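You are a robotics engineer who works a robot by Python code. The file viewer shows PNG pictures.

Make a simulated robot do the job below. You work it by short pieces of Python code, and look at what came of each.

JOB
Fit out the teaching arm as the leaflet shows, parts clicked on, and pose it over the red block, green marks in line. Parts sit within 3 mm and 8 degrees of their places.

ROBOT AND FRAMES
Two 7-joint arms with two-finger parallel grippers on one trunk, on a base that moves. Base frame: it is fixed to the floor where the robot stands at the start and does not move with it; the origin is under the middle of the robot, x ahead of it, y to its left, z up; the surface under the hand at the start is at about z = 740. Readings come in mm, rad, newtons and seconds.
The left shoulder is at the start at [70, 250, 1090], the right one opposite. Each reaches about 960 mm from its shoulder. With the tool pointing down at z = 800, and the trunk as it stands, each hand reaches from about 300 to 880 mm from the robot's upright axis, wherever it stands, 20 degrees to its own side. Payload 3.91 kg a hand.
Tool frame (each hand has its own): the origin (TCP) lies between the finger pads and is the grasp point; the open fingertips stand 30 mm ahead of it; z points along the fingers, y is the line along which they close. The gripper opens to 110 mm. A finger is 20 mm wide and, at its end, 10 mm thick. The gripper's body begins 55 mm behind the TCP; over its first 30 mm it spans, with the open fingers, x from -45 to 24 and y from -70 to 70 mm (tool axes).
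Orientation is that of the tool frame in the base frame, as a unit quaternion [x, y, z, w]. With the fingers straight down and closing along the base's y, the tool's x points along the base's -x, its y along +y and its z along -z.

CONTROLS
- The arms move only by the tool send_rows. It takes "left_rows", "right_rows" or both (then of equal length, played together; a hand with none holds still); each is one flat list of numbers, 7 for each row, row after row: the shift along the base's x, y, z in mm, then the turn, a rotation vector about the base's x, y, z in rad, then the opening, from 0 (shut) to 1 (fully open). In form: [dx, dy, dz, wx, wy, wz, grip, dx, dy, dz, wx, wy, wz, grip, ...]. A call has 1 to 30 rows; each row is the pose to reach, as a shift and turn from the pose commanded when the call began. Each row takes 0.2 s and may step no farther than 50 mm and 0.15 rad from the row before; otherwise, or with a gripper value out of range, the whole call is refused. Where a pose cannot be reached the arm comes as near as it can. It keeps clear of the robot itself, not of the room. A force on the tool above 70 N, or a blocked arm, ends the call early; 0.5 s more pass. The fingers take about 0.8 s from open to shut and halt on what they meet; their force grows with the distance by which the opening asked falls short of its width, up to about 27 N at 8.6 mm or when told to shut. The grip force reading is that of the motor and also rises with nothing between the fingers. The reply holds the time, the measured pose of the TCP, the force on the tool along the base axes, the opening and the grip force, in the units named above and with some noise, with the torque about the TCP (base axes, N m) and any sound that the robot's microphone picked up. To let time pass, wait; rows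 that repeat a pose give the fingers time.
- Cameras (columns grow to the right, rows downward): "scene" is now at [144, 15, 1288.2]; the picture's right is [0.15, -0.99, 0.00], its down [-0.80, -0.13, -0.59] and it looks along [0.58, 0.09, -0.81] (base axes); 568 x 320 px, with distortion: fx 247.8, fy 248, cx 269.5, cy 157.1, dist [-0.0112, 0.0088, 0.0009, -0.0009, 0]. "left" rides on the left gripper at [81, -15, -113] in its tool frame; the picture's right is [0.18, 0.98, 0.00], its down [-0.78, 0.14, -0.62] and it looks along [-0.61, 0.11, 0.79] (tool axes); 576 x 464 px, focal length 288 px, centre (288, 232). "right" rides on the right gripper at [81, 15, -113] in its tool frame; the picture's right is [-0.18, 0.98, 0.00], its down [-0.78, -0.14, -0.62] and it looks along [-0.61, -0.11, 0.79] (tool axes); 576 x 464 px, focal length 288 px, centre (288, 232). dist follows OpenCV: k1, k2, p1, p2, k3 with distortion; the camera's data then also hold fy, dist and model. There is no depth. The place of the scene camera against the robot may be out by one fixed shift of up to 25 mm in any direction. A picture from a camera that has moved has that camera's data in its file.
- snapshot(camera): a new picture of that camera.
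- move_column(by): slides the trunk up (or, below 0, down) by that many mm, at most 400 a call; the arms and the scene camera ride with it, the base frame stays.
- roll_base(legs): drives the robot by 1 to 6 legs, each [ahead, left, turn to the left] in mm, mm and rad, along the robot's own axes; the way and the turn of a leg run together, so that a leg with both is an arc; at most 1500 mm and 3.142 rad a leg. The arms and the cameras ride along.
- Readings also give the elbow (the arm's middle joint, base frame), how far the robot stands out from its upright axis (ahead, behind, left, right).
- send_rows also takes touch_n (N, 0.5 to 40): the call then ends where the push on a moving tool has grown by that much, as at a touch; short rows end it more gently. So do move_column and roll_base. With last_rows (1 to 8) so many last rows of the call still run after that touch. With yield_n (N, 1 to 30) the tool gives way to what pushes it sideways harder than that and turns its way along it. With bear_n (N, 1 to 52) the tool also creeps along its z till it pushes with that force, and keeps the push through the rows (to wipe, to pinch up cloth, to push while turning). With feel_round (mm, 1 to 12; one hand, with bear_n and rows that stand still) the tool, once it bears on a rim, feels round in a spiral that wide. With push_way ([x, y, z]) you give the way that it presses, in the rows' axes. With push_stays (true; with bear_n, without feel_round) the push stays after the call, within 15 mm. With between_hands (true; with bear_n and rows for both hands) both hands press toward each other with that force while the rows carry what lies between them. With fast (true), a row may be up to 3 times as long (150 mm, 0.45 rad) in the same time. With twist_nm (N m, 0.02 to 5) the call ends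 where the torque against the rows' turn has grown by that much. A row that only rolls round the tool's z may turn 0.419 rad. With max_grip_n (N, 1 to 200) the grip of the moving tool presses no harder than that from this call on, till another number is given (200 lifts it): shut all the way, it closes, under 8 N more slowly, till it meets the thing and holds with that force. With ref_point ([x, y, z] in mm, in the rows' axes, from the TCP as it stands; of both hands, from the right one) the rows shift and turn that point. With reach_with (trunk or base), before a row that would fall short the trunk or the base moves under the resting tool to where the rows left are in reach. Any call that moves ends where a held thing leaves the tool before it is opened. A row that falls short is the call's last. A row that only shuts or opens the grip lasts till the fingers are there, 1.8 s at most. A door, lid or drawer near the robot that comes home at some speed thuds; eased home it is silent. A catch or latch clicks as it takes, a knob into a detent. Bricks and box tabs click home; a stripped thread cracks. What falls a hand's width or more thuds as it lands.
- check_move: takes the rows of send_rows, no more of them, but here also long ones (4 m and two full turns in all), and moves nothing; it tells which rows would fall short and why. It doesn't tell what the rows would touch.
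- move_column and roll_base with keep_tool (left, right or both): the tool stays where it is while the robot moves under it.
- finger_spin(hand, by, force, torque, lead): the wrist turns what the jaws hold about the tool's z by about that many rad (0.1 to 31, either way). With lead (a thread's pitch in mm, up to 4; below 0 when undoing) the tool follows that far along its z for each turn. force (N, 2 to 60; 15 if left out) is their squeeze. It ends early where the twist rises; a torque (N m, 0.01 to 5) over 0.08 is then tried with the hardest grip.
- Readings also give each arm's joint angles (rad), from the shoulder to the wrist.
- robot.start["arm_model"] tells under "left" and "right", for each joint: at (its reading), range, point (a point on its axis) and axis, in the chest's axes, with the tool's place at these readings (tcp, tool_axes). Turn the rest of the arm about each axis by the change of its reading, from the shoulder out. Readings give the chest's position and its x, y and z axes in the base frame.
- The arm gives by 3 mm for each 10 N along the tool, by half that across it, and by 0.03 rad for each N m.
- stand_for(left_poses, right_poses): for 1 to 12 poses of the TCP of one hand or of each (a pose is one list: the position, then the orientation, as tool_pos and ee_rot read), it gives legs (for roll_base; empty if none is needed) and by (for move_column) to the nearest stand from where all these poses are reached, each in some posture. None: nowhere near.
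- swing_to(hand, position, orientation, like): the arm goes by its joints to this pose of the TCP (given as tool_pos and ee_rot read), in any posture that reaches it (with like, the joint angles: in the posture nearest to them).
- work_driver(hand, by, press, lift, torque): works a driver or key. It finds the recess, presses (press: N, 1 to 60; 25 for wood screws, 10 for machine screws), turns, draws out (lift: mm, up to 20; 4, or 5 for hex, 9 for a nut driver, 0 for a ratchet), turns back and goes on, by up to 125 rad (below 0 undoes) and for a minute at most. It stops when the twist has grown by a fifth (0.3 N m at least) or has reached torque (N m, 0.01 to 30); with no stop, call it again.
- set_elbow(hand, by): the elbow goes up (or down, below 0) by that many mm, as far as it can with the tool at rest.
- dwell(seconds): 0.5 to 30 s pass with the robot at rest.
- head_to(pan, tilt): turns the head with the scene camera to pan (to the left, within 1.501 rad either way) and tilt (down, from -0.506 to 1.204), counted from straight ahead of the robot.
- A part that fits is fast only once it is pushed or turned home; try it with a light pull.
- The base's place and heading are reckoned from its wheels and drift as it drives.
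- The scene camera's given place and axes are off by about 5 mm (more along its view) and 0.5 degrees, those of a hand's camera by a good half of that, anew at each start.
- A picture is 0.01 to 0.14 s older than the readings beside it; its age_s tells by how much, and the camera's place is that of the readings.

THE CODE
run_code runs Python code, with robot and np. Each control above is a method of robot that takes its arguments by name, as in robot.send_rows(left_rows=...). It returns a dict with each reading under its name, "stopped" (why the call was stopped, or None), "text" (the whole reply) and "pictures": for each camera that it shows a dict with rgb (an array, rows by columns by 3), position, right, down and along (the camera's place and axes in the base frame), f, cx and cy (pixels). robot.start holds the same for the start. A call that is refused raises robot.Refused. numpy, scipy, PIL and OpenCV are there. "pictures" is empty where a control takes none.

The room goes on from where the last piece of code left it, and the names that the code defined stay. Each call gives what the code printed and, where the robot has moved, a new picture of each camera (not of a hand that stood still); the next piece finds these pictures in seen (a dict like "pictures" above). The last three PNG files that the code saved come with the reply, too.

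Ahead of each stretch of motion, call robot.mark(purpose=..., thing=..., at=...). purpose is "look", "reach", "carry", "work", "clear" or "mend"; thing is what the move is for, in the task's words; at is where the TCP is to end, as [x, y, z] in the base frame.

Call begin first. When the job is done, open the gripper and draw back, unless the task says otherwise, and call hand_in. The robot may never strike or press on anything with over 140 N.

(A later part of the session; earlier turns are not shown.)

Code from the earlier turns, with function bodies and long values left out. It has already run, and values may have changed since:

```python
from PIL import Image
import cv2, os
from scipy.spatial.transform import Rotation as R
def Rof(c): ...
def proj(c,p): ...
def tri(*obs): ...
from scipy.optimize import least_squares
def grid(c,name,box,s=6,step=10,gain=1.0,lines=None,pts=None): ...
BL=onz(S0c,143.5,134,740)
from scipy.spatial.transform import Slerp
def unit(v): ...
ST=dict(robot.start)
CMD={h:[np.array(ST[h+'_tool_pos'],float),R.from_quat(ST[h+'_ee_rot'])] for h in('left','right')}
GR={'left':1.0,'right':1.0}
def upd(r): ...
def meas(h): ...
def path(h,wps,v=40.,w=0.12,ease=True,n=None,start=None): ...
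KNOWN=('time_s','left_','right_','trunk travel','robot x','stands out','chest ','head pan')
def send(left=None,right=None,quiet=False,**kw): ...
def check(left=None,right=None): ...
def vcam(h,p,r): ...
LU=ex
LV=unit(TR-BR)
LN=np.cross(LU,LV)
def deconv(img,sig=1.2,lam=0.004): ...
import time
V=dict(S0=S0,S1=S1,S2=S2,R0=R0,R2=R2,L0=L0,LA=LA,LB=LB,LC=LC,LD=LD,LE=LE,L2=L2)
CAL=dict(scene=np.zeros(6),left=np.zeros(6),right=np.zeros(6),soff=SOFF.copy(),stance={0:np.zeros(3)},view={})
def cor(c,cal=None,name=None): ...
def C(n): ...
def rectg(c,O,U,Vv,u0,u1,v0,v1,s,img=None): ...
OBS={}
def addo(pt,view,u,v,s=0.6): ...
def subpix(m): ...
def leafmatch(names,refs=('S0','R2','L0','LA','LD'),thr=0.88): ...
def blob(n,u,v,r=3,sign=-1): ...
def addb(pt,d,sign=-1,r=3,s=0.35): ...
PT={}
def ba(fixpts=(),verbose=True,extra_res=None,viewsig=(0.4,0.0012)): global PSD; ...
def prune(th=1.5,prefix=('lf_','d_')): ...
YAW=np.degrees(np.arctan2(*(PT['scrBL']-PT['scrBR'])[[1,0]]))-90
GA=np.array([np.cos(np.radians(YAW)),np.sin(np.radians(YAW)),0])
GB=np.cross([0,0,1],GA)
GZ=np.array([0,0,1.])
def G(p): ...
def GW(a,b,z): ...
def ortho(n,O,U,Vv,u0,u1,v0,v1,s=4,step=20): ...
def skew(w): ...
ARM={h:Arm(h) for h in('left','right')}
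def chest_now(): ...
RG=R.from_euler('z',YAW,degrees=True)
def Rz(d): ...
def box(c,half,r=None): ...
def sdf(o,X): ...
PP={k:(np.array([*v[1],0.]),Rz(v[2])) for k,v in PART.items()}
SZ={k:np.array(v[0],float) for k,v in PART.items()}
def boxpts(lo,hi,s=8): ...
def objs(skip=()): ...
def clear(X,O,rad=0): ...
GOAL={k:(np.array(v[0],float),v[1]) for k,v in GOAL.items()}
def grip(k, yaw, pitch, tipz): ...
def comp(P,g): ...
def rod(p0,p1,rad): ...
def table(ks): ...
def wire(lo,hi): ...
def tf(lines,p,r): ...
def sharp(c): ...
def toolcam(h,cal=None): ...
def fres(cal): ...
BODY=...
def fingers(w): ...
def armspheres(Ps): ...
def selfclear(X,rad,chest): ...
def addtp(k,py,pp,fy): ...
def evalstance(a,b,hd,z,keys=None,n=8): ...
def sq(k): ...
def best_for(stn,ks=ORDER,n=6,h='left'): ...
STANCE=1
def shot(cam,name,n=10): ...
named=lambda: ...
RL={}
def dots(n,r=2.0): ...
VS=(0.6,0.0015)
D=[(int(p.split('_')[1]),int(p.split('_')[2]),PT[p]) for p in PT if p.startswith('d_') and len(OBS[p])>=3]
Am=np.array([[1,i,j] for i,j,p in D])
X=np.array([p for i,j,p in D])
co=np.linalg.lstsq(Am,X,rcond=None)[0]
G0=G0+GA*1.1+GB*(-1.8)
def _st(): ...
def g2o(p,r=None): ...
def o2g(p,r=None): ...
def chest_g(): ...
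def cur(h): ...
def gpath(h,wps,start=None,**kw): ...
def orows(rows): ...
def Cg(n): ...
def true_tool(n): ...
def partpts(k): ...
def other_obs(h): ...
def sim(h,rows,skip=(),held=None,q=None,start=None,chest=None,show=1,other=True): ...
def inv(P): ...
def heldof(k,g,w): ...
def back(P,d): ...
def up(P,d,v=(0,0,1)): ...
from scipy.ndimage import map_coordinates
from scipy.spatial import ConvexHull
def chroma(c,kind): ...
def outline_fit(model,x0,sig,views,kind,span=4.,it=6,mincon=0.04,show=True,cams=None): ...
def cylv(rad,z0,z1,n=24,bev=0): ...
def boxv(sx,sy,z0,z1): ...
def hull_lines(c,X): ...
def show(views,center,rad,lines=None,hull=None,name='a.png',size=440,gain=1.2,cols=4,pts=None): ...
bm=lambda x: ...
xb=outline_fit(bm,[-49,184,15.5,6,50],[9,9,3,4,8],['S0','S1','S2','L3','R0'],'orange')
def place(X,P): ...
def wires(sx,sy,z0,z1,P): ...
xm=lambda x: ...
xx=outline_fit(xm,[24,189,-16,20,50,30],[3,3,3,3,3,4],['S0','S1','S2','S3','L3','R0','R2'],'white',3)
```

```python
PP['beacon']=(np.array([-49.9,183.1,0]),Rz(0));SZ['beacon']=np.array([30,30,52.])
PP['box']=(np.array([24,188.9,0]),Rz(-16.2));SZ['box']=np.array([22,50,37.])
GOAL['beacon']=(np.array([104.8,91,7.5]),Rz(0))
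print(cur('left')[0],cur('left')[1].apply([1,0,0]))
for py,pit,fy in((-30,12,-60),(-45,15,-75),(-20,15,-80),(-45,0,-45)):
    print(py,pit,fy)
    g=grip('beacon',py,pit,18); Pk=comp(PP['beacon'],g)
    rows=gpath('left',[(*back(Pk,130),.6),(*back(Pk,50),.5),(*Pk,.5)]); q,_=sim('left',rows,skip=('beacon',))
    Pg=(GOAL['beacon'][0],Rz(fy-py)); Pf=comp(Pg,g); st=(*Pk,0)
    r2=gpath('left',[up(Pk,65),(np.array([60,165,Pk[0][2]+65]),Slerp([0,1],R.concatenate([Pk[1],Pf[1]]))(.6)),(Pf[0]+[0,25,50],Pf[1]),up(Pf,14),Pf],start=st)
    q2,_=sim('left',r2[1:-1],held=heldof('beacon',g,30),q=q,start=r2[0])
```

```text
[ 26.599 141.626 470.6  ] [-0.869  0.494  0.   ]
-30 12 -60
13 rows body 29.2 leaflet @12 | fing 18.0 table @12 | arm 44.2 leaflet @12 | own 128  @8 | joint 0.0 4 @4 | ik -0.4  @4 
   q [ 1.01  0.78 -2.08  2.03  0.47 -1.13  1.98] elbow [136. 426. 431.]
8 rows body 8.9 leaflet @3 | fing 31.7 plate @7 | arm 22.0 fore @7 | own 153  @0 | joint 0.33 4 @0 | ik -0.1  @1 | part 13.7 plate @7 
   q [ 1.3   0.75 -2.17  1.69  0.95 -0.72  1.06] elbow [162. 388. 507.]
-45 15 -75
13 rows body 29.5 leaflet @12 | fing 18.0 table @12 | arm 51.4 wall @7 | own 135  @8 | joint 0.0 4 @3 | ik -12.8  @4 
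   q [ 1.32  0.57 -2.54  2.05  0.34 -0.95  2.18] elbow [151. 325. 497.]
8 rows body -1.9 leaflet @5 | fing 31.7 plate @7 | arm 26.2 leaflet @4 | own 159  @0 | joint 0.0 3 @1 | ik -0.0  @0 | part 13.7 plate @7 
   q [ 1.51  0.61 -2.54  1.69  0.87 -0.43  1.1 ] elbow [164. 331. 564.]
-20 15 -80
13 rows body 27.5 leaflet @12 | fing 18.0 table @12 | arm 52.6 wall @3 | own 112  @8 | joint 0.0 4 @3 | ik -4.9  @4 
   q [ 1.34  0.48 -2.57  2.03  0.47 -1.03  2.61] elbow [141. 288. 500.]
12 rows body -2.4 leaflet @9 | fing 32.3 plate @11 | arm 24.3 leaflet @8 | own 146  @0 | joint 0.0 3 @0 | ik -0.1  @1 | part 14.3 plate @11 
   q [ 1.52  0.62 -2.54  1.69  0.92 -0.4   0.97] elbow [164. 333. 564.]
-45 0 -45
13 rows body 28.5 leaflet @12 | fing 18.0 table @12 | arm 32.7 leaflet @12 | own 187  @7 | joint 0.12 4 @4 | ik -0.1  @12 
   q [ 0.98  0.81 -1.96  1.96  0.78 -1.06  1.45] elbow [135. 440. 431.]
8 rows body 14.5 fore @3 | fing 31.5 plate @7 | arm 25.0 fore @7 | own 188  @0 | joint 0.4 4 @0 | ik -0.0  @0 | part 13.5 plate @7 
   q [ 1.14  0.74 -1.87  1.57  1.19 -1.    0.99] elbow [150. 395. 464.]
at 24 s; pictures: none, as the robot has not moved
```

```python
from scipy.optimize import minimize
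def sdfall(X,OL):
    d=np.full(len(X),1e3); idx=np.zeros(len(X),int); c=X.mean(0); rad=np.linalg.norm(X-c,axis=1).max()
    for i,o in enumerate(OL):
        if sdf(o,c[None])[0]>rad+45: continue
        e=sdf(o,X); m=e<d; d[m]=e[m]; idx[m]=i
    return d,idx
def ljac(w):
    t=np.linalg.norm(w); K=skew(w)
    return np.eye(3) if t<1e-6 else np.eye(3)+(1-np.cos(t))/t**2*K+(t-np.sin(t))/t**3*K@K
def optpath(h,A,B,vias=(),skip=(),held=None,w=50,N=14,margin=32,dmin=330,vin=None,vout=None,wc=1.0):
    O=objs(tuple(skip)+((held[0],) if held else ())); O['other']=other_obs(h); OL=sum(O.values(),[])
    X=np.vstack([BODY[h][::2],fingers(held[3] if held else w)[::3]]); mg=np.r_[np.full(len(BODY[h][::2]),float(margin)),np.full(len(X)-len(BODY[h][::2]),margin*.7)]
    if held: Xp=held[1]+held[2].apply(partpts(held[0])[::2]); X=np.vstack([X,Xp]); mg=np.r_[mg,np.full(len(Xp),margin*.7)]
    K=[A[:2]]+[v[:2] for v in vias]+[B[:2]]; Tt=np.r_[0,np.cumsum([max(np.hypot(np.linalg.norm(K[i+1][0]-K[i][0]),120*(K[i+1][1]*K[i][1].inv()).magnitude()),1) for i in range(len(K)-1)])]
    t=np.linspace(0,Tt[-1],N+1); P0=np.array([np.interp(t,Tt,[k[0][j] for k in K]) for j in range(3)]).T; R0_=Slerp(Tt,R.concatenate([k[1] for k in K]))(t)
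    base=np.vstack([np.zeros(3),np.cumsum((R0_[1:]*R0_[:-1].inv()).as_rotvec(),0)]); L=140.
    sh=ARM[h].fk(ST[h+'_joint angles'],chest_g())[2][1]
    def f(x):
        D=np.vstack([np.zeros(6),x.reshape(-1,6),np.zeros(6)]); Y=np.c_[P0+D[:,:3],base*L+D[:,3:]]; g=np.zeros_like(Y)
        d1=np.diff(Y,axis=0); c=(d1**2).sum(); g[1:]+=2*d1; g[:-1]-=2*d1
        d2=np.diff(Y,2,axis=0); k2=3.; c+=k2*(d2**2).sum(); g[2:]+=2*k2*d2; g[1:-1]-=4*k2*d2; g[:-2]+=2*k2*d2
        for vv,i,s in((vin,0,1),(vout,N-1,1)):
            if vv is not None:
                u=unit(vv); e=d1[i,:3]-u*max(d1[i,:3]@u,0); c+=3*e@e; g[i+1,:3]+=6*e; g[i,:3]-=6*e
        for i in range(1,N):
            rv=D[i,3:]/L; r=R.from_rotvec(rv)*R0_[i]; p=Y[i,:3]; Q=r.apply(X); d,idx=sdfall(p+Q,OL); act=np.where(d<mg)[0]; F=np.zeros(3);Tq=np.zeros(3)
            if len(act):
                e=mg[act]-d[act]; gr=np.zeros((len(act),3))
                for j in np.unique(idx[act]):
                    m=idx[act]==j; xx_=p+Q[act[m]]; gr[m]=np.stack([(sdf(OL[j],xx_+.05*np.eye(3)[k])-d[act[m]])/.05 for k in range(3)],1)
                S=(e**6).sum(); c+=wc*8*S**(1/3); ff=-(wc*8*2*S**(-2/3)*e**5)[:,None]*gr; F+=ff.sum(0); Tq+=np.cross(Q[act],ff).sum(0)
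            wq=r.apply([0,0,-190]); dv=p+wq-sh; ds=np.linalg.norm(dv)
            if ds<dmin: c+=3*(dmin-ds)**2; ff=-6*(dmin-ds)*dv/ds; F+=ff; Tq+=np.cross(wq,ff)
            g[i,:3]+=F; g[i,3:]+=ljac(rv).T@Tq/L
        return c,g[1:-1].ravel()
    s=minimize(f,np.zeros(6*(N-1)),jac=True,method='L-BFGS-B',options=dict(maxiter=70)); D=s.x.reshape(-1,6)
    return [(P0[i]+D[i-1,:3],R.from_rotvec(D[i-1,3:]/L)*R0_[i]) for i in range(1,N)]+[tuple(B[:2])]
def withgrip(wps,g0,g1,frac=.7):
    n=len(wps); return [(p,r,g0+(g1-g0)*min(1,(i+1)/(n*frac))) for i,(p,r,*_) in enumerate(wps)]
t=time.time()
py,pit,fy=-40,5,-45
g=grip('beacon',py,pit,18); Pk=comp(PP['beacon'],g)
w1=optpath('left',cur('left'),back(Pk,60),w=60,vout=Pk[1].apply([0,0,1]))
rows=gpath('left',withgrip(w1,1,.5)); q,_=sim('left',rows,show=2)
r1=gpath('left',[(*Pk,.5)],start=rows[-1]); q,_=sim('left',r1,skip=('beacon',),q=q,start=rows[-1])
Pf=comp((GOAL['beacon'][0],Rz(fy-py)),g); H=heldof('beacon',g,30)
w2=optpath('left',up(Pk,15),up(Pf,25),vias=[(np.array([20,165,115.]),Pk[1])],held=H,vin=[0,0,1],vout=[0,0,-1])
r2=gpath('left',[up(Pk,15)]+w2,start=(*Pk,0)); q2,_=sim('left',r2,held=H,q=q,start=(*Pk,0),show=2); print(time.time()-t)
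```

```text
0 [ 22. 144. 452.] body 185.7 wrist fing 127.7 wrist arm 55.2 wall joint 0.25 4 [166. 485. 618.]
1 [ 12. 150. 415.] body 157.9 wrist fing 116.1 fore arm 55.2 wall joint 0.21 4 [166. 488. 603.]
2 [  2. 156. 377.] body 135.7 wrist fing 86.8 upper arm 55.4 wall joint 0.18 4 [165. 489. 588.]
3 [ -8. 162. 340.] body 122.2 wrist fing 56.7 upper arm 55.9 wall joint 0.16 4 [165. 488. 571.]
4 [-18. 167. 303.] body 96.7 fore fing 37.1 upper arm 56.9 wall joint 0.15 4 [163. 486. 554.]
5 [-28. 173. 265.] body 63.6 upper fing 36.4 upper arm 58.5 wall joint 0.15 4 [161. 484. 535.]
6 [-38. 179. 228.] body 36.7 upper fing 46.3 upper arm 61.0 wall joint 0.16 4 [158. 480. 516.]
7 [-46. 184. 190.] body 29.4 upper fing 58.4 upper arm 64.5 wall joint 0.19 4 [154. 475. 496.]
8 [-52. 187. 151.] body 33.2 upper fing 51.2 leaflet arm 68.9 wall joint 0.24 4 [150. 468. 476.]
9 [-55. 187. 122.] body 41.1 upper fing 41.9 leaflet arm 73.5 wall joint 0.3 4 [145. 462. 461.]
10 [-55. 187. 109.] body 44.9 upper fing 29.6 beacon arm 70.0 leaflet joint 0.35 4 [143. 459. 455.]
11 rows body 29.4 upper @7 | fing 29.6 beacon @10 | arm 55.2 wall @0 | own 169  @9 | joint 0.15 4 @4 | ik -0.1  @10 
   q [ 1.03  0.88 -1.94  2.15  0.7  -1.18  1.63] elbow [143. 459. 455.]
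4 rows body 28.9 leaflet @3 | fing 18.0 table @3 | arm 36.3 leaflet @3 | own 169  @0 | joint 0.37 4 @0 | ik -0.1  @2 
   q [ 0.95  0.82 -1.96  2.    0.64 -1.08  1.63] elbow [133. 446. 427.]
0 [-50. 184.  68.] body 32.4 leaflet fing 27.3 table arm 41.0 leaflet joint 0.47 4 part 9.4 table [137. 449. 436.]
1 [-28. 190.  98.] body 35.3 leaflet fing 30.0 leaflet arm 53.8 leaflet joint 0.41 4 part 23.8 box [144. 453. 454.]
2 [  8. 183. 104.] body 21.9 leaflet fing 31.3 leaflet arm 47.3 upper joint 0.44 4 part 16.1 box [149. 452. 469.]
3 [ 42. 168. 100.] body 15.4 leaflet fing 30.2 box arm 33.6 leaflet joint 0.52 4 part 13.1 box [152. 451. 478.]
4 [ 75. 150.  95.] body 25.3 fore fing 33.3 box arm 20.6 leaflet joint 0.63 4 part 20.1 box [154. 455. 484.]
5 [ 98. 120.  90.] body 31.6 fore fing 42.8 base arm 22.1 leaflet joint 0.67 3 part 32.4 cover1 [155. 438. 481.]
6 [105.  96.  84.] body 23.6 fore fing 46.0 plate arm 30.1 fore joint 0.69 3 part 28.0 plate [154. 415. 475.]
7 [104.  92.  81.] body 15.4 fore fing 44.1 plate arm 20.3 fore joint 0.68 3 part 26.1 plate [153. 408. 473.]
8 rows body 15.4 leaflet @3 | fing 27.3 table @0 | arm 20.3 fore @7 | own 173  @0 | joint 0.41 4 @1 | ik -0.0  @0 | part 9.4 table @0 
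   q [ 1.15  0.78 -1.89  1.65  1.08 -0.97  1.09] elbow [153. 408. 473.]
5.515470266342163
at 24 s; pictures: none, as the robot has not moved
```

```python
def mark(purpose,thing,pg): robot.mark(purpose=purpose,thing=thing,at=[round(float(v),1) for v in g2o(np.array(pg,float))])
def briefg(h):
    p,r=o2g(*meas(h)); pc,rc,_=cur(h); M=_st()[0]; 
    print(h,'G',p.round(1),'-cmd',(p-pc).round(1),'drot',((r*rc.inv()).as_rotvec()*1000).round(0),'F',(RG.inv()*M).apply(ST[h+'_wrist_force']).round(1),'T',(RG.inv()*M).apply(ST[h+'_torque']).round(2),'grip',ST[h+'_grip_width'],ST[h+'_grip_force'],'t',ST['time_s'],'\n   q',np.round(ST[h+'_joint angles'],2),'elb',o2g(ST[h+'_elbow']).round(0),'chest',o2g(ST['chest position']).round(1))
KNOWN=KNOWN+('left joints allow','right joints allow')
def go(left=None,right=None,**kw):
    if 'push_way' in kw: kw['push_way']=[float(v) for v in (_st()[0].inv()*RG).apply(kw['push_way'])]
    r=send(left=orows(left) if left else None,right=orows(right) if right else None,quiet=True,**kw)
    for h,x in(('left',left),('right',right)):
        if x: briefg(h)
    return r
def gcheck(left=None,right=None): return check(left=orows(left) if left else None,right=orows(right) if right else None)
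gcheck(left=rows)
mark('reach','orange beacon',Pk[0])
go(left=rows)
shot('left','L4')
print(true_tool('L4')[0],cur('left')[0])
grid(sharp(Cg('L4')),'a.png',(0,0,576,300),3,20,lines=hull_lines(Cg('L4'),bm(xb)),pts=[G(PT[p]) for p in PT if not p.startswith('lf_')])
```

```text
every row is in reach
left G [-56.  186.7 106.6] -cmd [-1.  -0.7 -1.9] drot [ 0.  4. -4.] F [-0.6 -0.6 -0.3] T [0.01 0.01 0.02] grip 55.0 0.1 t 27.0 
   q [ 1.03  0.88 -1.95  2.15  0.69 -1.18  1.64] elb [144. 458. 452.] chest [-449.9  279.8  598.7]
[-56.227 188.403 105.484] [-54.971 187.355 108.529]
at 27 s; pictures: scene, left, a.png
```

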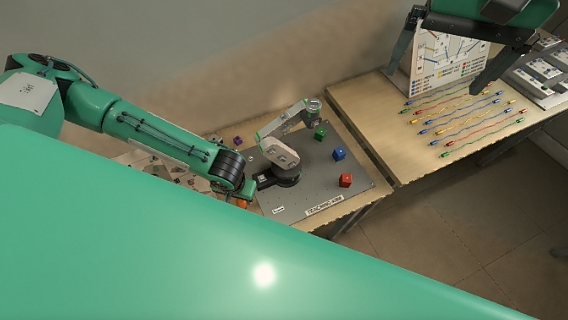

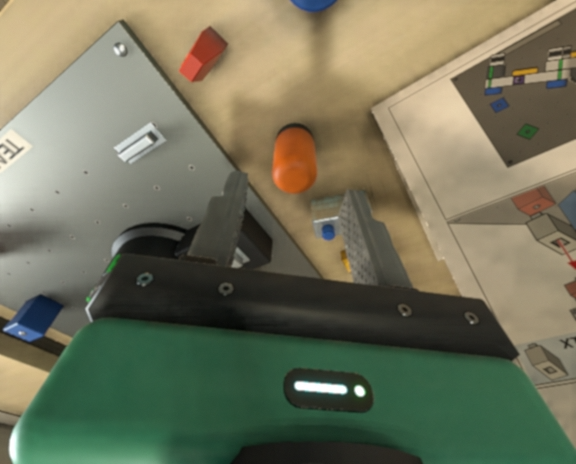

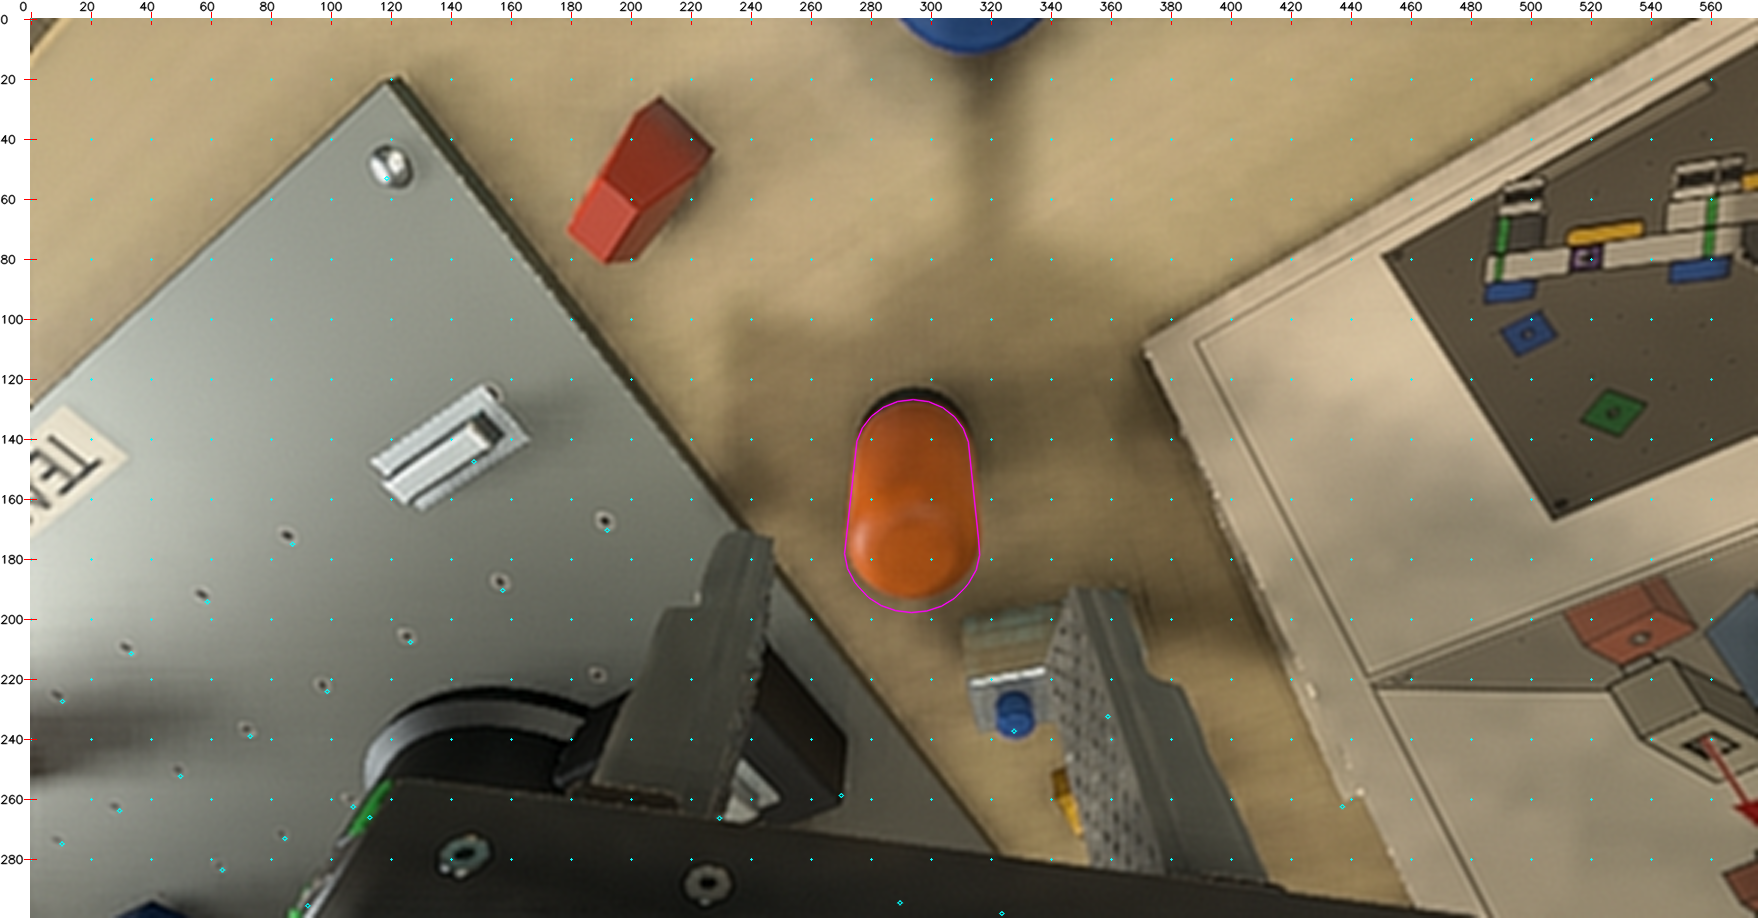

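```python
import scipy.sparse as sps
from scipy.optimize._numdiff import approx_derivative,group_columns
CAL['grid']=np.array([*G0,np.radians(YAW)])
DOT0=np.array([5.,21.5,7.0])
def setG():
    global G0,YAW,GA,GB,RG
    G0=CAL['grid'][:3].copy(); YAW=np.degrees(CAL['grid'][3]); RG=R.from_euler('z',YAW,degrees=True); GA=RG.apply([1,0,0]); GB=RG.apply([0,1,0])
def dotg(p): s=p.split('_'); return DOT0+[40*int(s[1]),40*int(s[2]),0]
def ba(verbose=(),viewsig=(0.7,0.0018)):
    pts=[p for p,o in OBS.items() if len(o)>=2 and not p.startswith('d_')]; dts=[p for p in OBS if p.startswith('d_')]
    views=sorted({n for p in pts+dts for n in OBS[p]}); stances=sorted(k for k in CAL['stance'] if k!=0)
    for p in pts:
        if p not in PT: PT[p]=tri(*[(C(n),o[0],o[1]) for n,o in OBS[p].items()])[0]
    x0=np.concatenate([CAL['scene'],CAL['left'],CAL['right'],CAL['soff'],CAL['grid']]+[CAL['stance'][k] for k in stances]+[CAL['view'].get(n,np.zeros(6)) for n in views]+[PT[p] for p in pts])
    iS=25;iV=iS+3*len(stances);iP=iV+6*len(views); allp=pts+dts; DG=np.array([dotg(p) for p in dts])
    per={n:([i for i,p in enumerate(allp) if n in OBS[p]],np.array([OBS[p][n] for p in allp if n in OBS[p]]).reshape(-1,3)) for n in views}
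    def unpack(x): return dict(scene=x[:6],left=x[6:12],right=x[12:18],soff=x[18:21],grid=x[21:25],stance={0:np.zeros(3),**{k:x[iS+3*i:iS+3*i+3] for i,k in enumerate(stances)}},view={n:x[iV+6*i:iV+6*i+6] for i,n in enumerate(views)})
    psig=np.concatenate([[4,4,7,.009,.009,.009],[2.2,2.2,3.5,.005,.005,.005]*2,[15]*3,[1e3,1e3,1e3,.09],[30,30,.05]*len(stances)]+[([viewsig[0]]*3+[viewsig[1]]*3 if V[n]['cam']!='scene' else [1.]*3+[.003]*3) for n in views])
    mean=np.zeros(iP); mean[21:25]=CAL['grid']
    def allX(x): return np.vstack([x[iP:].reshape(-1,3),x[21:24]+R.from_euler('z',x[24]).apply(DG)])
    def res(x):
        cal=unpack(x);X=allX(x);out=[(x[:iP]-mean)/psig]
        for n in views:
            idx,o=per[n]; r=((np.atleast_2d(proj(cor(V[n],cal,n),X[idx]))-o[:,:2])/o[:,2:]).ravel()
            out.append(np.sign(r)*np.sqrt(2*1.5**2*(np.sqrt(1+(r/1.5)**2)-1)))
        out.append(fres(cal)); return np.concatenate(out)
    r0=res(x0); I=list(range(iP));Jx=list(range(iP)); k=iP
    for j,n in enumerate(views):
        ci={'scene':0,'left':6,'right':12}[V[n]['cam']]
        for i in per[n][0]:
            cols=list(range(ci,ci+6))+list(range(18,iV))+list(range(iV+6*j,iV+6*j+6))+(list(range(iP+3*i,iP+3*i+3)) if i<len(pts) else [])
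            for kk in(k,k+1): I+=[kk]*len(cols);Jx+=cols
            k+=2
    for kk in range(k,len(r0)): I+=[kk]*12;Jx+=list(range(6,18))
    Sp=sps.csr_matrix((np.ones(len(I),int),(I,Jx)),shape=(len(r0),len(x0))); grp=group_columns(Sp); x=x0.copy(); step=np.r_[np.where(psig<.1,1e-6,1e-3),np.full(len(x0)-iP,1e-3)]; lam=1e-7
    for it in range(12):
        r=res(x); J=approx_derivative(res,x,method='2-point',abs_step=step,f0=r,sparsity=(Sp,grp)); H=(J.T@J).toarray(); g=J.T@r
        while True:
            dx=-np.linalg.solve(H+lam*np.diag(np.diag(H))+1e-9*np.eye(len(x)),g); r2=res(x+dx)
            if r2@r2<=r@r or lam>1e3: break
            lam*=10
        x=x+dx; lam=max(lam/10,1e-9)
        if r@r-r2@r2<0.02: break
    sd=np.sqrt(np.diag(np.linalg.inv(H+1e-9*np.eye(len(x))))); CAL.update(unpack(x)); setG(); X=allX(x)
    for i,p in enumerate(allp): PT[p]=X[i]; PSD[p]=sd[iP+3*i:iP+3*i+3] if i<len(pts) else np.zeros(3)
    if 'cal' in verbose:
        for i,k in enumerate(('scene','left','right')): print(k,CAL[k][:3].round(1),(CAL[k][3:]*1000).round(1),'sd',sd[6*i:6*i+3].round(1))
        print('grid',CAL['grid'],'stance',CAL['stance'],'fing',(fres(CAL)*.8).round(1))
    for j,n in enumerate(views):
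        if n in verbose or 'all' in verbose:
            idx,o=per[n]; print(n,len(idx),'rms %.2f'%np.sqrt(np.mean((np.atleast_2d(proj(C(n),X[idx]))-o[:,:2])**2)),CAL['view'][n][:3].round(1),(CAL['view'][n][3:]*1000).round(1),'sd',sd[iV+6*j:iV+6*j+3].round(1))
def dots(n,search=6):
    c=Cg(n); g=cv2.cvtColor(V[n]['flt'],cv2.COLOR_RGB2GRAY); cand=[]
    for i in range(-3,4):
        for j in range(-6,3):
            p=DOT0+[40*i,40*j,0]; dep=(p-c['position'])@c['along']
            if dep<30: continue
            u,v=proj(c,p)
            if not(5<u<g.shape[1]-5 and 5<v<g.shape[0]-5): continue
            if c['cam']!='scene' and v>250+(u if c['cam']=='left' else 576-u)*0.09: continue
            sc=c['f']/dep; rr=max(1.5,1.6*sc+(1.2 if c['cam']=='left' else .4))
            gs=cv2.GaussianBlur(g[max(int(v)-20,0):int(v)+21,max(int(u)-20,0):int(u)+21],(0,0),1.0); gs=gs-cv2.GaussianBlur(gs,(0,0),3.)
            Y,X=np.mgrid[:gs.shape[0],:gs.shape[1]]; Y=Y+max(int(v)-20,0);X=X+max(int(u)-20,0); b=np.argmin(np.where(np.hypot(X-u,Y-v)<search,gs,1e9))
            u2,v2=blob(n,X.ravel()[b],Y.ravel()[b],rr,-1); x,y=int(round(u2)),int(round(v2)); K=int(rr+3)
            if not(K<x<g.shape[1]-K-1 and K<y<g.shape[0]-K-1): continue
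            pt=g[y-K:y+K+1,x-K:x+K+1]; Y,X=np.mgrid[-K:K+1,-K:K+1]; m=np.hypot(X,Y)>rr+1; Am=np.c_[np.ones(m.sum()),X[m],Y[m]]; co=np.linalg.lstsq(Am,pt[m],rcond=None)[0]
            con=co[0]-g[y-1:y+2,x-1:x+2].min()
            if con>8 and (pt[m]-Am@co).std()<con*0.14 and co[0]>45: cand.append((f'd_{i}_{j}',u2,v2,u2-u,v2-v))
    if not cand: return 0
    d=np.array([k[3:] for k in cand]); med=np.median(d,0); k=0
    for nm,u2,v2,du,dv in cand:
        if np.hypot(du-med[0],dv-med[1])<2.2 and (len(cand)>2 or np.hypot(du,dv)<4): addo(nm,n,u2,v2,.35);k+=1
    return k,med.round(1)
LF={}
def leafadd(n,thr=.9):
    # match the leaflet's known points in a new view
    RL[n]=rectg(C(n),BL+LN*3,LU,LV,-20,440,-20,320,2); Bn=cv2.GaussianBlur(RL[n][0],(0,0),3.2); k=0
    for p,o in OBS.items():
        if not p.startswith('lf_'): continue
        _,ref,i=p.split('_')
        if ref not in LF: LF[ref]=cv2.GaussianBlur(RL[ref][0],(0,0),2.0 if ref in('S0','R2') else 3.2)
        if p not in LF: d=np.linalg.norm(RL[ref][1]-np.float32(o[ref][:2]),axis=2); LF[p]=np.unravel_index(d.argmin(),d.shape)
        y,x=LF[p];h=26;m=26
        r=subpix(cv2.matchTemplate(Bn[y-h-m:y+h+m+1,x-h-m:x+h+m+1],LF[ref][y-h:y+h+1,x-h:x+h+1],cv2.TM_CCOEFF_NORMED))
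        if r and r[2]>thr:
            X,Y=x-m+r[0],y-m+r[1]
            if RL[n][0][int(Y)-h:int(Y)+h,int(X)-h:int(X)+h].min()<=1: continue
            q=[cv2.getRectSubPix(RL[n][1][...,j],(1,1),(X,Y))[0,0] for j in(0,1)]
            if np.linalg.norm(proj(C(n),PT[p])-q)<10: addo(p,n,*q,.8);k+=1
    return k
def dropbad(n,th=1.6):
    for p,o in OBS.items():
        if n in o and p in PT and p.startswith(('lf_','d_')) and np.linalg.norm(proj(C(n),PT[p])-o[n][:2])>th and not p.startswith('lf_'+n+'_'): del o[n]
print(dots('L4'),leafadd('L4'))
addb('scrFL',dict(L4=(120,49,0)))
ba(('cal','all'))
```

```text
(9, array([-0.6, -2.9])) 4
scene [3.4 3.8 1.2] [-8.7 -2.8  0.1] sd [1.6 3.1 4.1]
left [-3.6 -1.8 -3.4] [ 3.6 -1.2  0.7] sd [0.3 0.3 0.4]
right [ 0.9 -1.6  0.2] [ 1.9  2.7 -1.3] sd [0.3 0.3 0.5]
grid [ 395.645 -202.877  738.684   -0.329] stance {0: array([0., 0., 0.]), 1: array([ 6.647, 12.388,  0.019])} fing [ 0.1 -0.5  0.6  0.7 -0.4 -0.1 -0.7  0.1  0.9 -0.7  1.2  0.3 -0.  -1.2 -1.3  0.3]
L0 109 rms 0.12 [ 0.1  0.9 -0.7] [-0.4 -0.3 -1.6] sd [0.4 0.4 0.4]
L2 24 rms 0.14 [-0.1  0.4 -0. ] [-0.7 -0.2  0.1] sd [0.6 0.6 0.6]
L3 66 rms 0.20 [-0.4  0.3  1. ] [ 0.7  0.1 -0.5] sd [0.5 0.5 0.5]
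L4 14 rms 0.15 [-0.1  0.7  0.3] [-0.9  0.6  0.1] sd [0.6 0.5 0.5]
LA 39 rms 0.14 [ 0.2 -0.7 -0.2] [1.  0.1 0.2] sd [0.4 0.4 0.4]
LB 38 rms 0.20 [ 0.6  0.2 -0.5] [-0.3  1.2 -0.3] sd [0.4 0.4 0.4]
LC 44 rms 0.14 [-1.  -0.7 -1.2] [ 0.8  0.4 -0.7] sd [0.4 0.4 0.4]
LD 82 rms 0.13 [-0.6  0.1 -0.3] [-0.7 -1.2  2.3] sd [0.4 0.4 0.4]
LE 15 rms 0.19 [-0.3  0.5  0.5] [-0.9 -2.1  0.3] sd [0.4 0.5 0.4]
R0 55 rms 0.16 [ 0.2  0.3 -0.1] [-1.   1.4 -0. ] sd [0.5 0.5 0.5]
R2 187 rms 0.12 [-0.   0.3 -0.4] [ 0.1 -0.4  0.3] sd [0.5 0.5 0.5]
R3 34 rms 0.16 [ 0.4 -0.9 -0.2] [ 1.5 -0.  -0.2] sd [0.6 0.6 0.6]
S0 213 rms 0.18 [-0.8 -1.9  2.3] [ 3.1 -0.7  0.4] sd [0.9 0.8 0.7]
S1 112 rms 0.22 [ 0.2  0.  -0.4] [ 0.2 -0.9  0.4] sd [0.8 0.8 0.7]
S2 195 rms 0.17 [ 0.2  0.4 -0.3] [1.1 0.  0.5] sd [0.8 0.8 0.7]
S3 43 rms 0.26 [ 0.6  1.6 -1.5] [-5.3  1.2 -1.3] sd [0.9 0.9 0.8]
at 27 s; pictures: none, as the robot has not moved
```

```python
import inspect
src_ba=None
_oldba=ba
import types
def patch_const(fn,old,new):
    c=fn.__code__; consts=tuple(new if (isinstance(k,float) and k==old) else k for k in c.co_consts); return types.FunctionType(c.replace(co_consts=consts),globals(),fn.__name__,fn.__defaults__,fn.__closure__)
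SCENESIG=[4.]*3+[.006]*3
def ba(verbose=(),viewsig=(0.7,0.0018)):
    pts=[p for p,o in OBS.items() if len(o)>=2 and not p.startswith('d_')]; dts=[p for p in OBS if p.startswith('d_')]
    views=sorted({n for p in pts+dts for n in OBS[p]}); stances=sorted(k for k in CAL['stance'] if k!=0)
    for p in pts:
        if p not in PT: PT[p]=tri(*[(C(n),o[0],o[1]) for n,o in OBS[p].items()])[0]
    x0=np.concatenate([CAL['scene'],CAL['left'],CAL['right'],CAL['soff'],CAL['grid']]+[CAL['stance'][k] for k in stances]+[CAL['view'].get(n,np.zeros(6)) for n in views]+[PT[p] for p in pts])
    iS=25;iV=iS+3*len(stances);iP=iV+6*len(views); allp=pts+dts; DG=np.array([dotg(p) for p in dts])
    per={n:([i for i,p in enumerate(allp) if n in OBS[p]],np.array([OBS[p][n] for p in allp if n in OBS[p]]).reshape(-1,3)) for n in views}
    def unpack(x): return dict(scene=x[:6],left=x[6:12],right=x[12:18],soff=x[18:21],grid=x[21:25],stance={0:np.zeros(3),**{k:x[iS+3*i:iS+3*i+3] for i,k in enumerate(stances)}},view={n:x[iV+6*i:iV+6*i+6] for i,n in enumerate(views)})
    psig=np.concatenate([[4,4,7,.009,.009,.009],[2.2,2.2,3.5,.005,.005,.005]*2,[15]*3,[1e3,1e3,1e3,.09],[30,30,.05]*len(stances)]+[([viewsig[0]]*3+[viewsig[1]]*3 if V[n]['cam']!='scene' else SCENESIG) for n in views])
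    mean=np.zeros(iP); mean[21:25]=CAL['grid']
    def allX(x): return np.vstack([x[iP:].reshape(-1,3),x[21:24]+R.from_euler('z',x[24]).apply(DG)])
    def res(x):
        cal=unpack(x);X=allX(x);out=[(x[:iP]-mean)/psig]
        for n in views:
            idx,o=per[n]; r=((np.atleast_2d(proj(cor(V[n],cal,n),X[idx]))-o[:,:2])/o[:,2:]).ravel()
            out.append(np.sign(r)*np.sqrt(2*1.5**2*(np.sqrt(1+(r/1.5)**2)-1)))
        out.append(fres(cal)); return np.concatenate(out)
    r0=res(x0); I=list(range(iP));Jx=list(range(iP)); k=iP
    for j,n in enumerate(views):
        ci={'scene':0,'left':6,'right':12}[V[n]['cam']]
        for i in per[n][0]:
            cols=list(range(ci,ci+6))+list(range(18,iV))+list(range(iV+6*j,iV+6*j+6))+(list(range(iP+3*i,iP+3*i+3)) if i<len(pts) else [])
            for kk in(k,k+1): I+=[kk]*len(cols);Jx+=cols
            k+=2
    for kk in range(k,len(r0)): I+=[kk]*12;Jx+=list(range(6,18))
    Sp=sps.csr_matrix((np.ones(len(I),int),(I,Jx)),shape=(len(r0),len(x0))); grp=group_columns(Sp); x=x0.copy(); step=np.r_[np.where(psig<.1,1e-6,1e-3),np.full(len(x0)-iP,1e-3)]; lam=1e-7
    for it in range(12):
        r=res(x); J=approx_derivative(res,x,method='2-point',abs_step=step,f0=r,sparsity=(Sp,grp)); H=(J.T@J).toarray(); g=J.T@r
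        while True:
            dx=-np.linalg.solve(H+lam*np.diag(np.diag(H))+1e-9*np.eye(len(x)),g); r2=res(x+dx)
            if r2@r2<=r@r or lam>1e3: break
            lam*=10
        x=x+dx; lam=max(lam/10,1e-9)
        if r@r-r2@r2<0.02: break
    sd=np.sqrt(np.diag(np.linalg.inv(H+1e-9*np.eye(len(x))))); CAL.update(unpack(x)); setG(); X=allX(x)
    for i,p in enumerate(allp): PT[p]=X[i]; PSD[p]=sd[iP+3*i:iP+3*i+3] if i<len(pts) else np.zeros(3)
    if 'cal' in verbose:
        for i,k in enumerate(('scene','left','right')): print(k,CAL[k][:3].round(1),(CAL[k][3:]*1000).round(1),'sd',sd[6*i:6*i+3].round(1))
        print('grid',CAL['grid'],'stance',CAL['stance'],'fing',(fres(CAL)*.8).round(1))
    for j,n in enumerate(views):
        if n in verbose or 'all' in verbose:
            idx,o=per[n]; print(n,len(idx),'rms %.2f'%np.sqrt(np.mean((np.atleast_2d(proj(C(n),X[idx]))-o[:,:2])**2)),CAL['view'][n][:3].round(1),(CAL['view'][n][3:]*1000).round(1),'sd',sd[iV+6*j:iV+6*j+3].round(1))
ba(('cal','L4','L3','R3','S0','S3'))
def offs(n):
    h=V[n]['cam']; p,r=true_tool(n); pc,rc,_=cur(h); pm,rm=o2g(*meas(h))
    print(n,'true',p.round(1),'true-cmd',(p-pc).round(1),((r*rc.inv()).as_rotvec()*1000).round(0),'true-reading',(p-pm).round(1),((r*rm.inv()).as_rotvec()*1000).round(0)); return p-pc,r*rc.inv()
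offs('L4')
xb=outline_fit(bm,[-49,184,15,3,50],[9,9,3,4,8],['S0','S1','S2','L3','R0','L4'],'orange')
for p in PT:
    if p.startswith(('st_','btn','m','purp')): print(p,G(PT[p]).round(1),end='; ')
Image.fromarray(np.hstack([ortho('L4',GW(0,0,z),-GB,GA,-120,-50,-130,-80,10,10) for z in(8,14)])).save('a.png')
show(['S0','S1','S2','L4'],[-49,184,25],45,hull=[bm(xb)],name='b.png')
```

```text
scene [ 0.6  2.5 -1. ] [-6.3 -2.8  0.5] sd [3.1 3.5 5.3]
left [-3.5 -1.9 -3.3] [ 3.1 -1.4  0.5] sd [0.3 0.3 0.4]
right [ 1.  -1.7  0.2] [ 1.4  2.4 -1.3] sd [0.3 0.3 0.5]
grid [ 395.863 -202.79   738.683   -0.329] stance {0: array([0., 0., 0.]), 1: array([ 7.149, 12.313,  0.019])} fing [ 0.  -0.5  0.6  0.7 -0.4 -0.  -0.7  0.1  0.8 -0.6  1.1  0.4  0.  -1.1 -1.3  0.4]
L3 66 rms 0.19 [-0.4 -0.1  0.7] [ 0.9  0.3 -0.6] sd [0.6 0.5 0.5]
L4 14 rms 0.15 [-0.2  0.6  0.1] [-0.6  0.5  0.1] sd [0.6 0.5 0.5]
R3 34 rms 0.17 [ 0.3 -1.  -0.2] [ 1.8  0.2 -0.3] sd [0.6 0.6 0.6]
S0 213 rms 0.18 [-1.3 -3.9  3.6] [ 0.5  0.1 -0. ] sd [2.4 2.3 2.1]
S3 43 rms 0.18 [ 2.9  4.1 -2.4] [-2.3 -0.6 -0.6] sd [2.9 2.7 2.3]
L4 true [-54.6 187.4 107.2] true-cmd [-0.9  0.7 -2.6] [ 2.  4. -1.] true-reading [ 0.2  1.4 -0.7] [2. 1. 3.]
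fit [-50.16 183.42  15.07   5.22  51.57] n {'S0': 36, 'S1': 38, 'S2': 30, 'L3': 23, 'R0': 21, 'L4': 112} med 0.21 px
mA [223.  291.   42.2]; mB [215.3 187.9  42. ]; mS1 [151.9 194.3  33.9]; purp [194.4 107.1  25.3]; btn1 [ 27.2 201.5  38. ]; btn2 [ 19.9 176.6  37.7]; st_wrist [-44.6 -43.4 302.1]; st_base [-0.4 91.  49.6]; st_beacon [104.5  91.2  13.9]; st_purple [ 14.3  19.4 304.7]; st_flange [-19.2 -42.2 360.5]; st_elbow [-34.2  70.9 237.7]; st_cov1 [-31.5  37.5 174.9]; st_shoulder [-32.8  -0.  111. ]; st_cov2 [ -4.3  12.9 270.1]; st_box [-105.7   80.9   -0.1];
at 27 s; pictures: a.png, b.png
```

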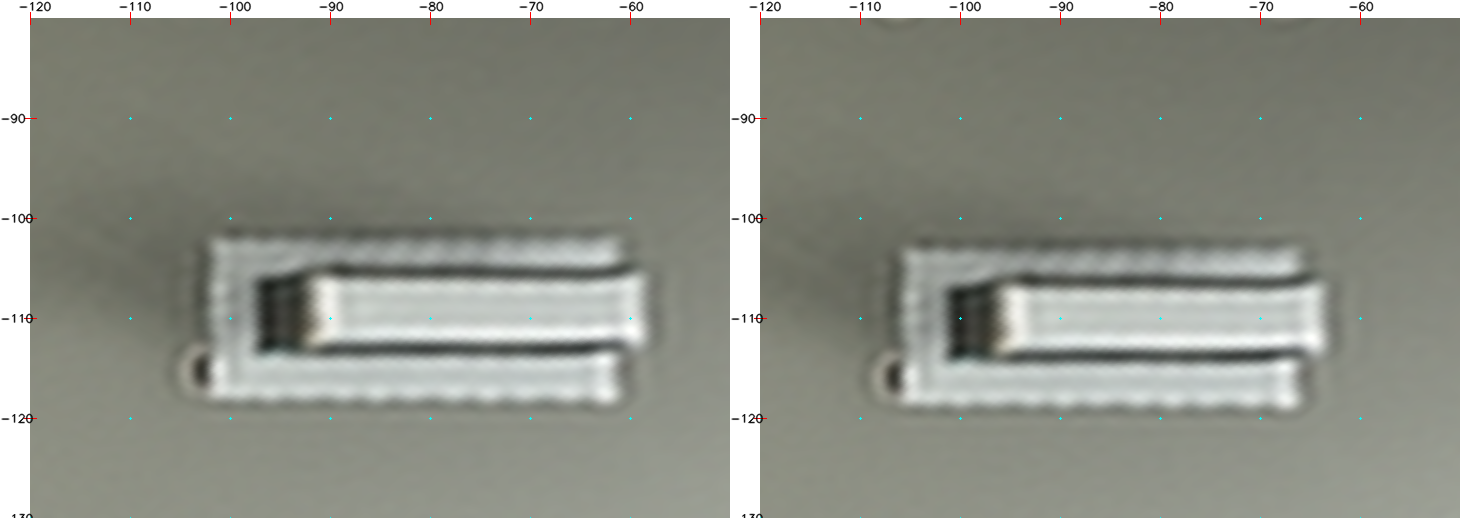

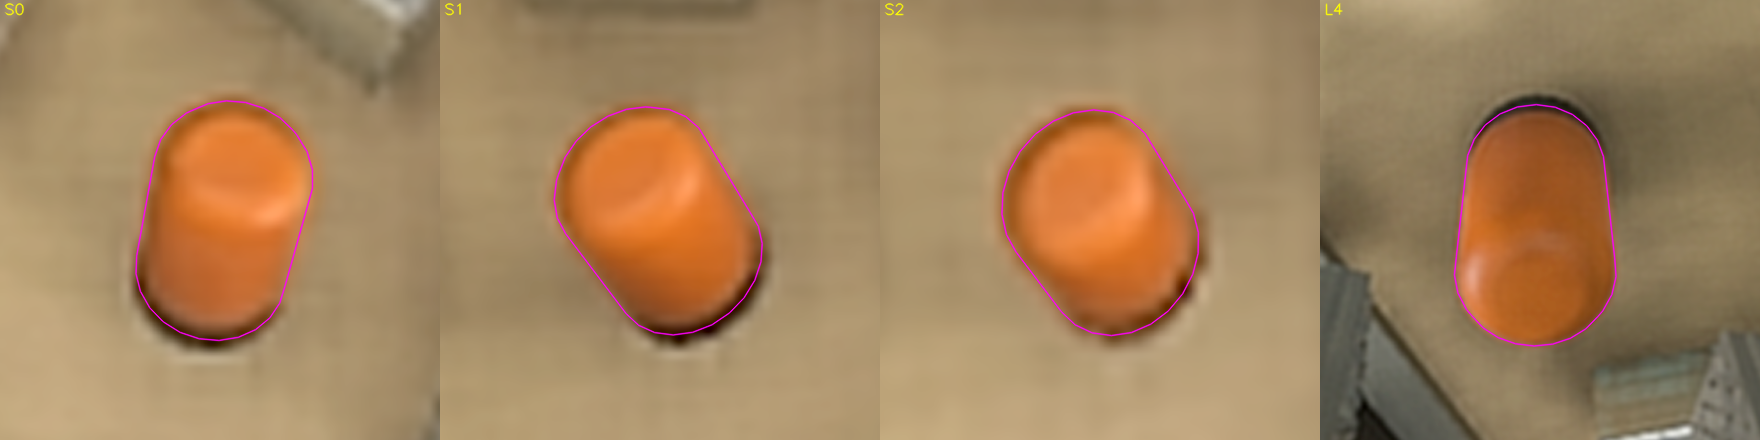

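```python
PP['beacon']=(np.array([xb[0],xb[1],0]),Rz(0))
off=offs('L4')
def corr(P,off): return P[0]-off[0],off[1].inv()*P[1]
g=grip('beacon',py,pit,18); Pk=comp(PP['beacon'],g)
Pc=corr(Pk,off)
rows=gpath('left',[(*Pc,.42)],v=30); rows+=[(*Pc,0.)]
mark('reach','orange beacon',Pk[0])
go(left=rows)
shot('left','L5'); print(dots('L5'),leafadd('L5')); ba(('L5',)); off=offs('L5')
def inhand(n,model,x0,sig,kind,**kw):
    c=dict(V[n]); tc=toolcam(c['cam']); c.update({k:tc[k] for k in('position','right','down','along')})
    return outline_fit(model,x0,sig,None,kind,cams={n:c},**kw),c
Hn=inv(g)
bh=lambda x:place(cylv(15.07,5.2,51.6,bev=4),(Hn[0]+x[:3],Hn[1]*R.from_rotvec([0,np.radians(x[3]),0])))
xh,c=inhand('L5',bh,[0,0,0,0],[3,.5,.7,1.],'orange')
show([c],Hn[0]+[0,0,-25],50,hull=[bh(xh)],size=700)
```

```text
L4 true [-54.6 187.4 107.2] true-cmd [-0.9  0.7 -2.6] [ 2.  4. -1.] true-reading [ 0.2  1.4 -0.7] [2. 1. 3.]
left G [-50.9 186.2  51. ] -cmd [-0.5  2.6 -0.4] drot [3. 2. 0.] F [0.2 0.4 2.6] T [0.02 0.02 0.  ] grip 28.3 27.3 t 29.2 
   q [ 0.95  0.82 -1.96  2.01  0.62 -1.09  1.64] elb [135. 449. 425.] chest [-448.9  278.9  600.6]
(4, array([-0.8, -0.8])) 0
L5 4 rms 0.09 [-0.   0.2  0.3] [-0.3  0.7 -0.3] sd [0.5 0.5 0.6]
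L5 true [-51.1 185.7  50.6] true-cmd [-0.9  2.2 -0.8] [-0.  2. -2.] true-reading [-0.4 -0.5 -0.4] [-3.  1. -2.]
fit [-2.82  0.51  5.58  2.02] n {'L5': 138} med 0.67 px
at 29 s; pictures: scene, left, a.png
```

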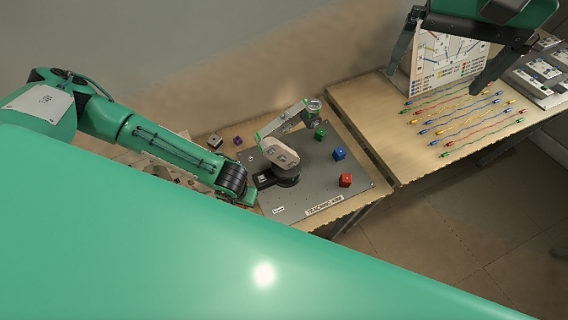

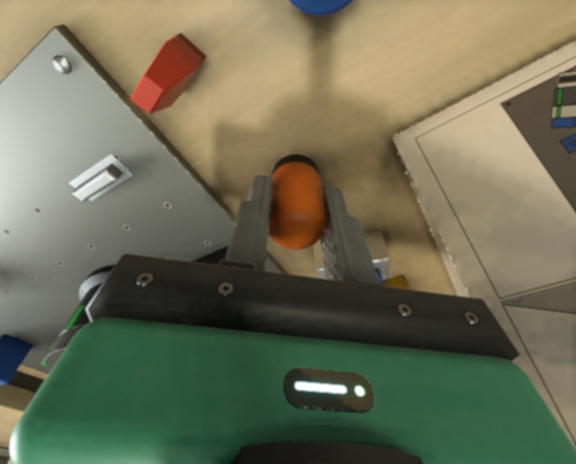

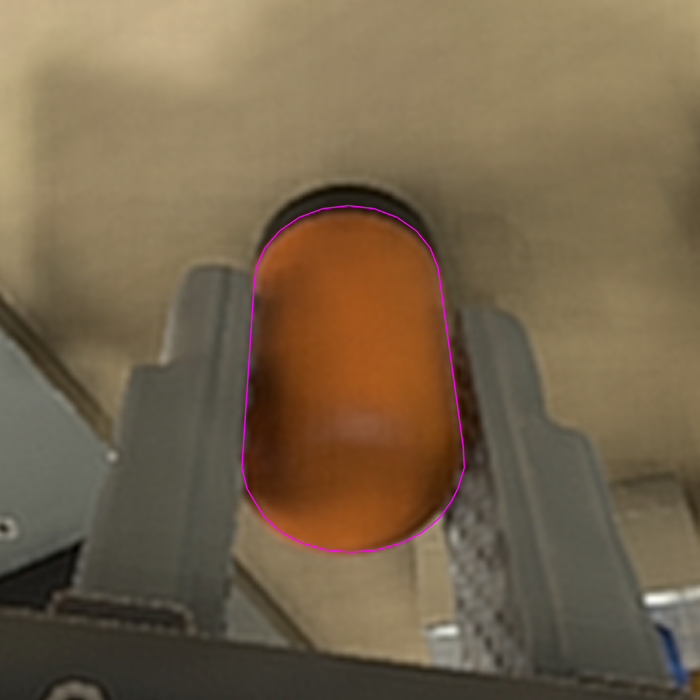

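```python
bm2=lambda x:cylv(15.07,5.2,51.6,bev=4)+[x[0],x[1],0]
x2=outline_fit(bm2,xb[:2],[3,3],['L5'],'orange',3)
def rel(n,P):  # tool pose in the part's frame, from a view
    return comp(inv(P),true_tool(n))
g=rel('L5',(np.array([*x2,0]),Rz(0))); print('part in tool',inv(g)[0],'nominal',Hn[0])
H=heldof('beacon',g,30)
GOAL['beacon']=(np.array([104.8,91.4,8.]),Rz(0))
Pf=comp((GOAL['beacon'][0],Rz(-48-py)),g); c0=cur('left')
pre=up(Pf,30)
w2=optpath('left',up(c0,18),pre,vias=[(np.array([20,165,120.]),c0[1])],held=H,vin=[0,0,1],margin=36,wc=2)
rows=gpath('left',[up(c0,18)]+w2,v=32); q2,_=sim('left',rows,held=H,show=2)
c=vcam('left',*pre); print('stud in picture',proj(c,GOAL['beacon'][0]+[0,0,8]),'beacon foot',proj(c,GOAL['beacon'][0]+[0,0,30]))
```

```text
fit [-48.81 183.87] n {'L5': 115} med 0.63 px
part in tool [ 1.681  0.12  50.68 ] nominal [ 2.865  0.    48.693]
0 [-50. 183.  68.] body 32.8 leaflet fing 28.6 table arm 41.6 leaflet joint 0.47 4 part 8.8 table [137. 449. 437.]
1 [-47. 184.  80.] body 40.2 leaflet fing 35.5 box arm 49.9 leaflet joint 0.45 4 part 22.4 table [139. 434. 439.]
2 [-41. 185.  90.] body 47.4 upper fing 35.8 leaflet arm 54.1 upper joint 0.44 4 part 27.4 box [141. 418. 443.]
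3 [-32. 185. 101.] body 45.4 upper fing 34.0 leaflet arm 53.3 upper joint 0.43 4 part 23.5 box [144. 406. 449.]
4 [-16. 185. 109.] body 42.1 upper fing 34.1 leaflet arm 50.9 upper joint 0.43 4 part 22.6 box [148. 400. 459.]
5 [  9. 183. 113.] body 32.7 leaflet fing 38.9 leaflet arm 44.1 upper joint 0.43 4 part 22.4 box [153. 407. 474.]
6 [ 39. 179. 109.] body 24.7 leaflet fing 35.2 box arm 36.7 upper joint 0.47 4 part 20.8 box [158. 422. 490.]
7 [ 68. 177. 104.] body 27.0 upper fing 33.7 box arm 35.6 upper joint 0.49 3 part 24.9 box [160. 437. 501.]
8 [ 86. 170. 101.] body 29.3 fore fing 39.7 box arm 29.4 leaflet joint 0.52 3 part 32.5 cover1 [161. 442. 504.]
9 [ 98. 154.  99.] body 29.9 leaflet fing 41.7 small1 arm 30.3 leaflet joint 0.55 3 part 30.9 small1 [161. 436. 502.]
10 [108. 125.  94.] body 34.5 leaflet fing 41.0 small1 arm 34.1 leaflet joint 0.59 3 part 33.1 cover1 [160. 427. 495.]
11 [108. 103.  91.] body 28.1 fore fing 51.5 small1 arm 35.7 fore joint 0.62 3 part 33.1 plate [158. 415. 488.]
12 [103.  93.  89.] body 15.9 fore fing 51.4 plate arm 23.7 fore joint 0.63 3 part 31.6 plate [157. 407. 485.]
13 rows body 15.9 fore @12 | fing 28.6 table @0 | arm 23.7 fore @12 | own 169  @1 | joint 0.43 4 @3 | ik -0.1  @0 | part 8.8 table @0 
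   q [ 1.19  0.78 -1.93  1.68  1.08 -0.95  1.06] elbow [157. 407. 485.]
stud in picture [289.562 153.959] beacon foot [289.162 171.215]
at 29 s; pictures: none, as the robot has not moved
```

```python
pre=(Pf[0]+[14,22,30],Pf[1])
w2=optpath('left',up(c0,18),pre,vias=[(np.array([20,175,120.]),c0[1])],held=H,vin=[0,0,1],margin=36,wc=2)
rows=gpath('left',[up(c0,18)]+w2,v=32); q2,_=sim('left',rows,held=H)
mark('carry','orange beacon',Pf[0])
go(left=rows)
shot('left','L6'); print(dots('L6'),leafadd('L6'))
grid(sharp(Cg('L6')),'a.png',(0,0,576,300),3,20,pts=[G(PT[p]) for p in PT if not p.startswith('lf_')])
```

```text
13 rows body 27.6 leaflet @6 | fing 28.6 table @0 | arm 29.0 leaflet @8 | own 171  @1 | joint 0.43 4 @3 | ik -0.1  @0 | part 8.8 table @0 
   q [ 1.19  0.84 -1.94  1.69  1.09 -0.93  1.02] elbow [158. 427. 490.]
left G [116.  117.3  86.2] -cmd [-0.8  1.8 -2.4] drot [-4. -5.  1.] F [-0.7  0.1 -0.4] T [-0.04  0.02 -0.03] grip 28.3 27.4 t 32.4 
   q [ 1.19  0.84 -1.94  1.7   1.07 -0.93  1.04] elb [160. 430. 491.] chest [-448.1  278.8  600.2]
(8, array([-2.3,  0. ])) 0
at 32 s; pictures: scene, left, a.png
```

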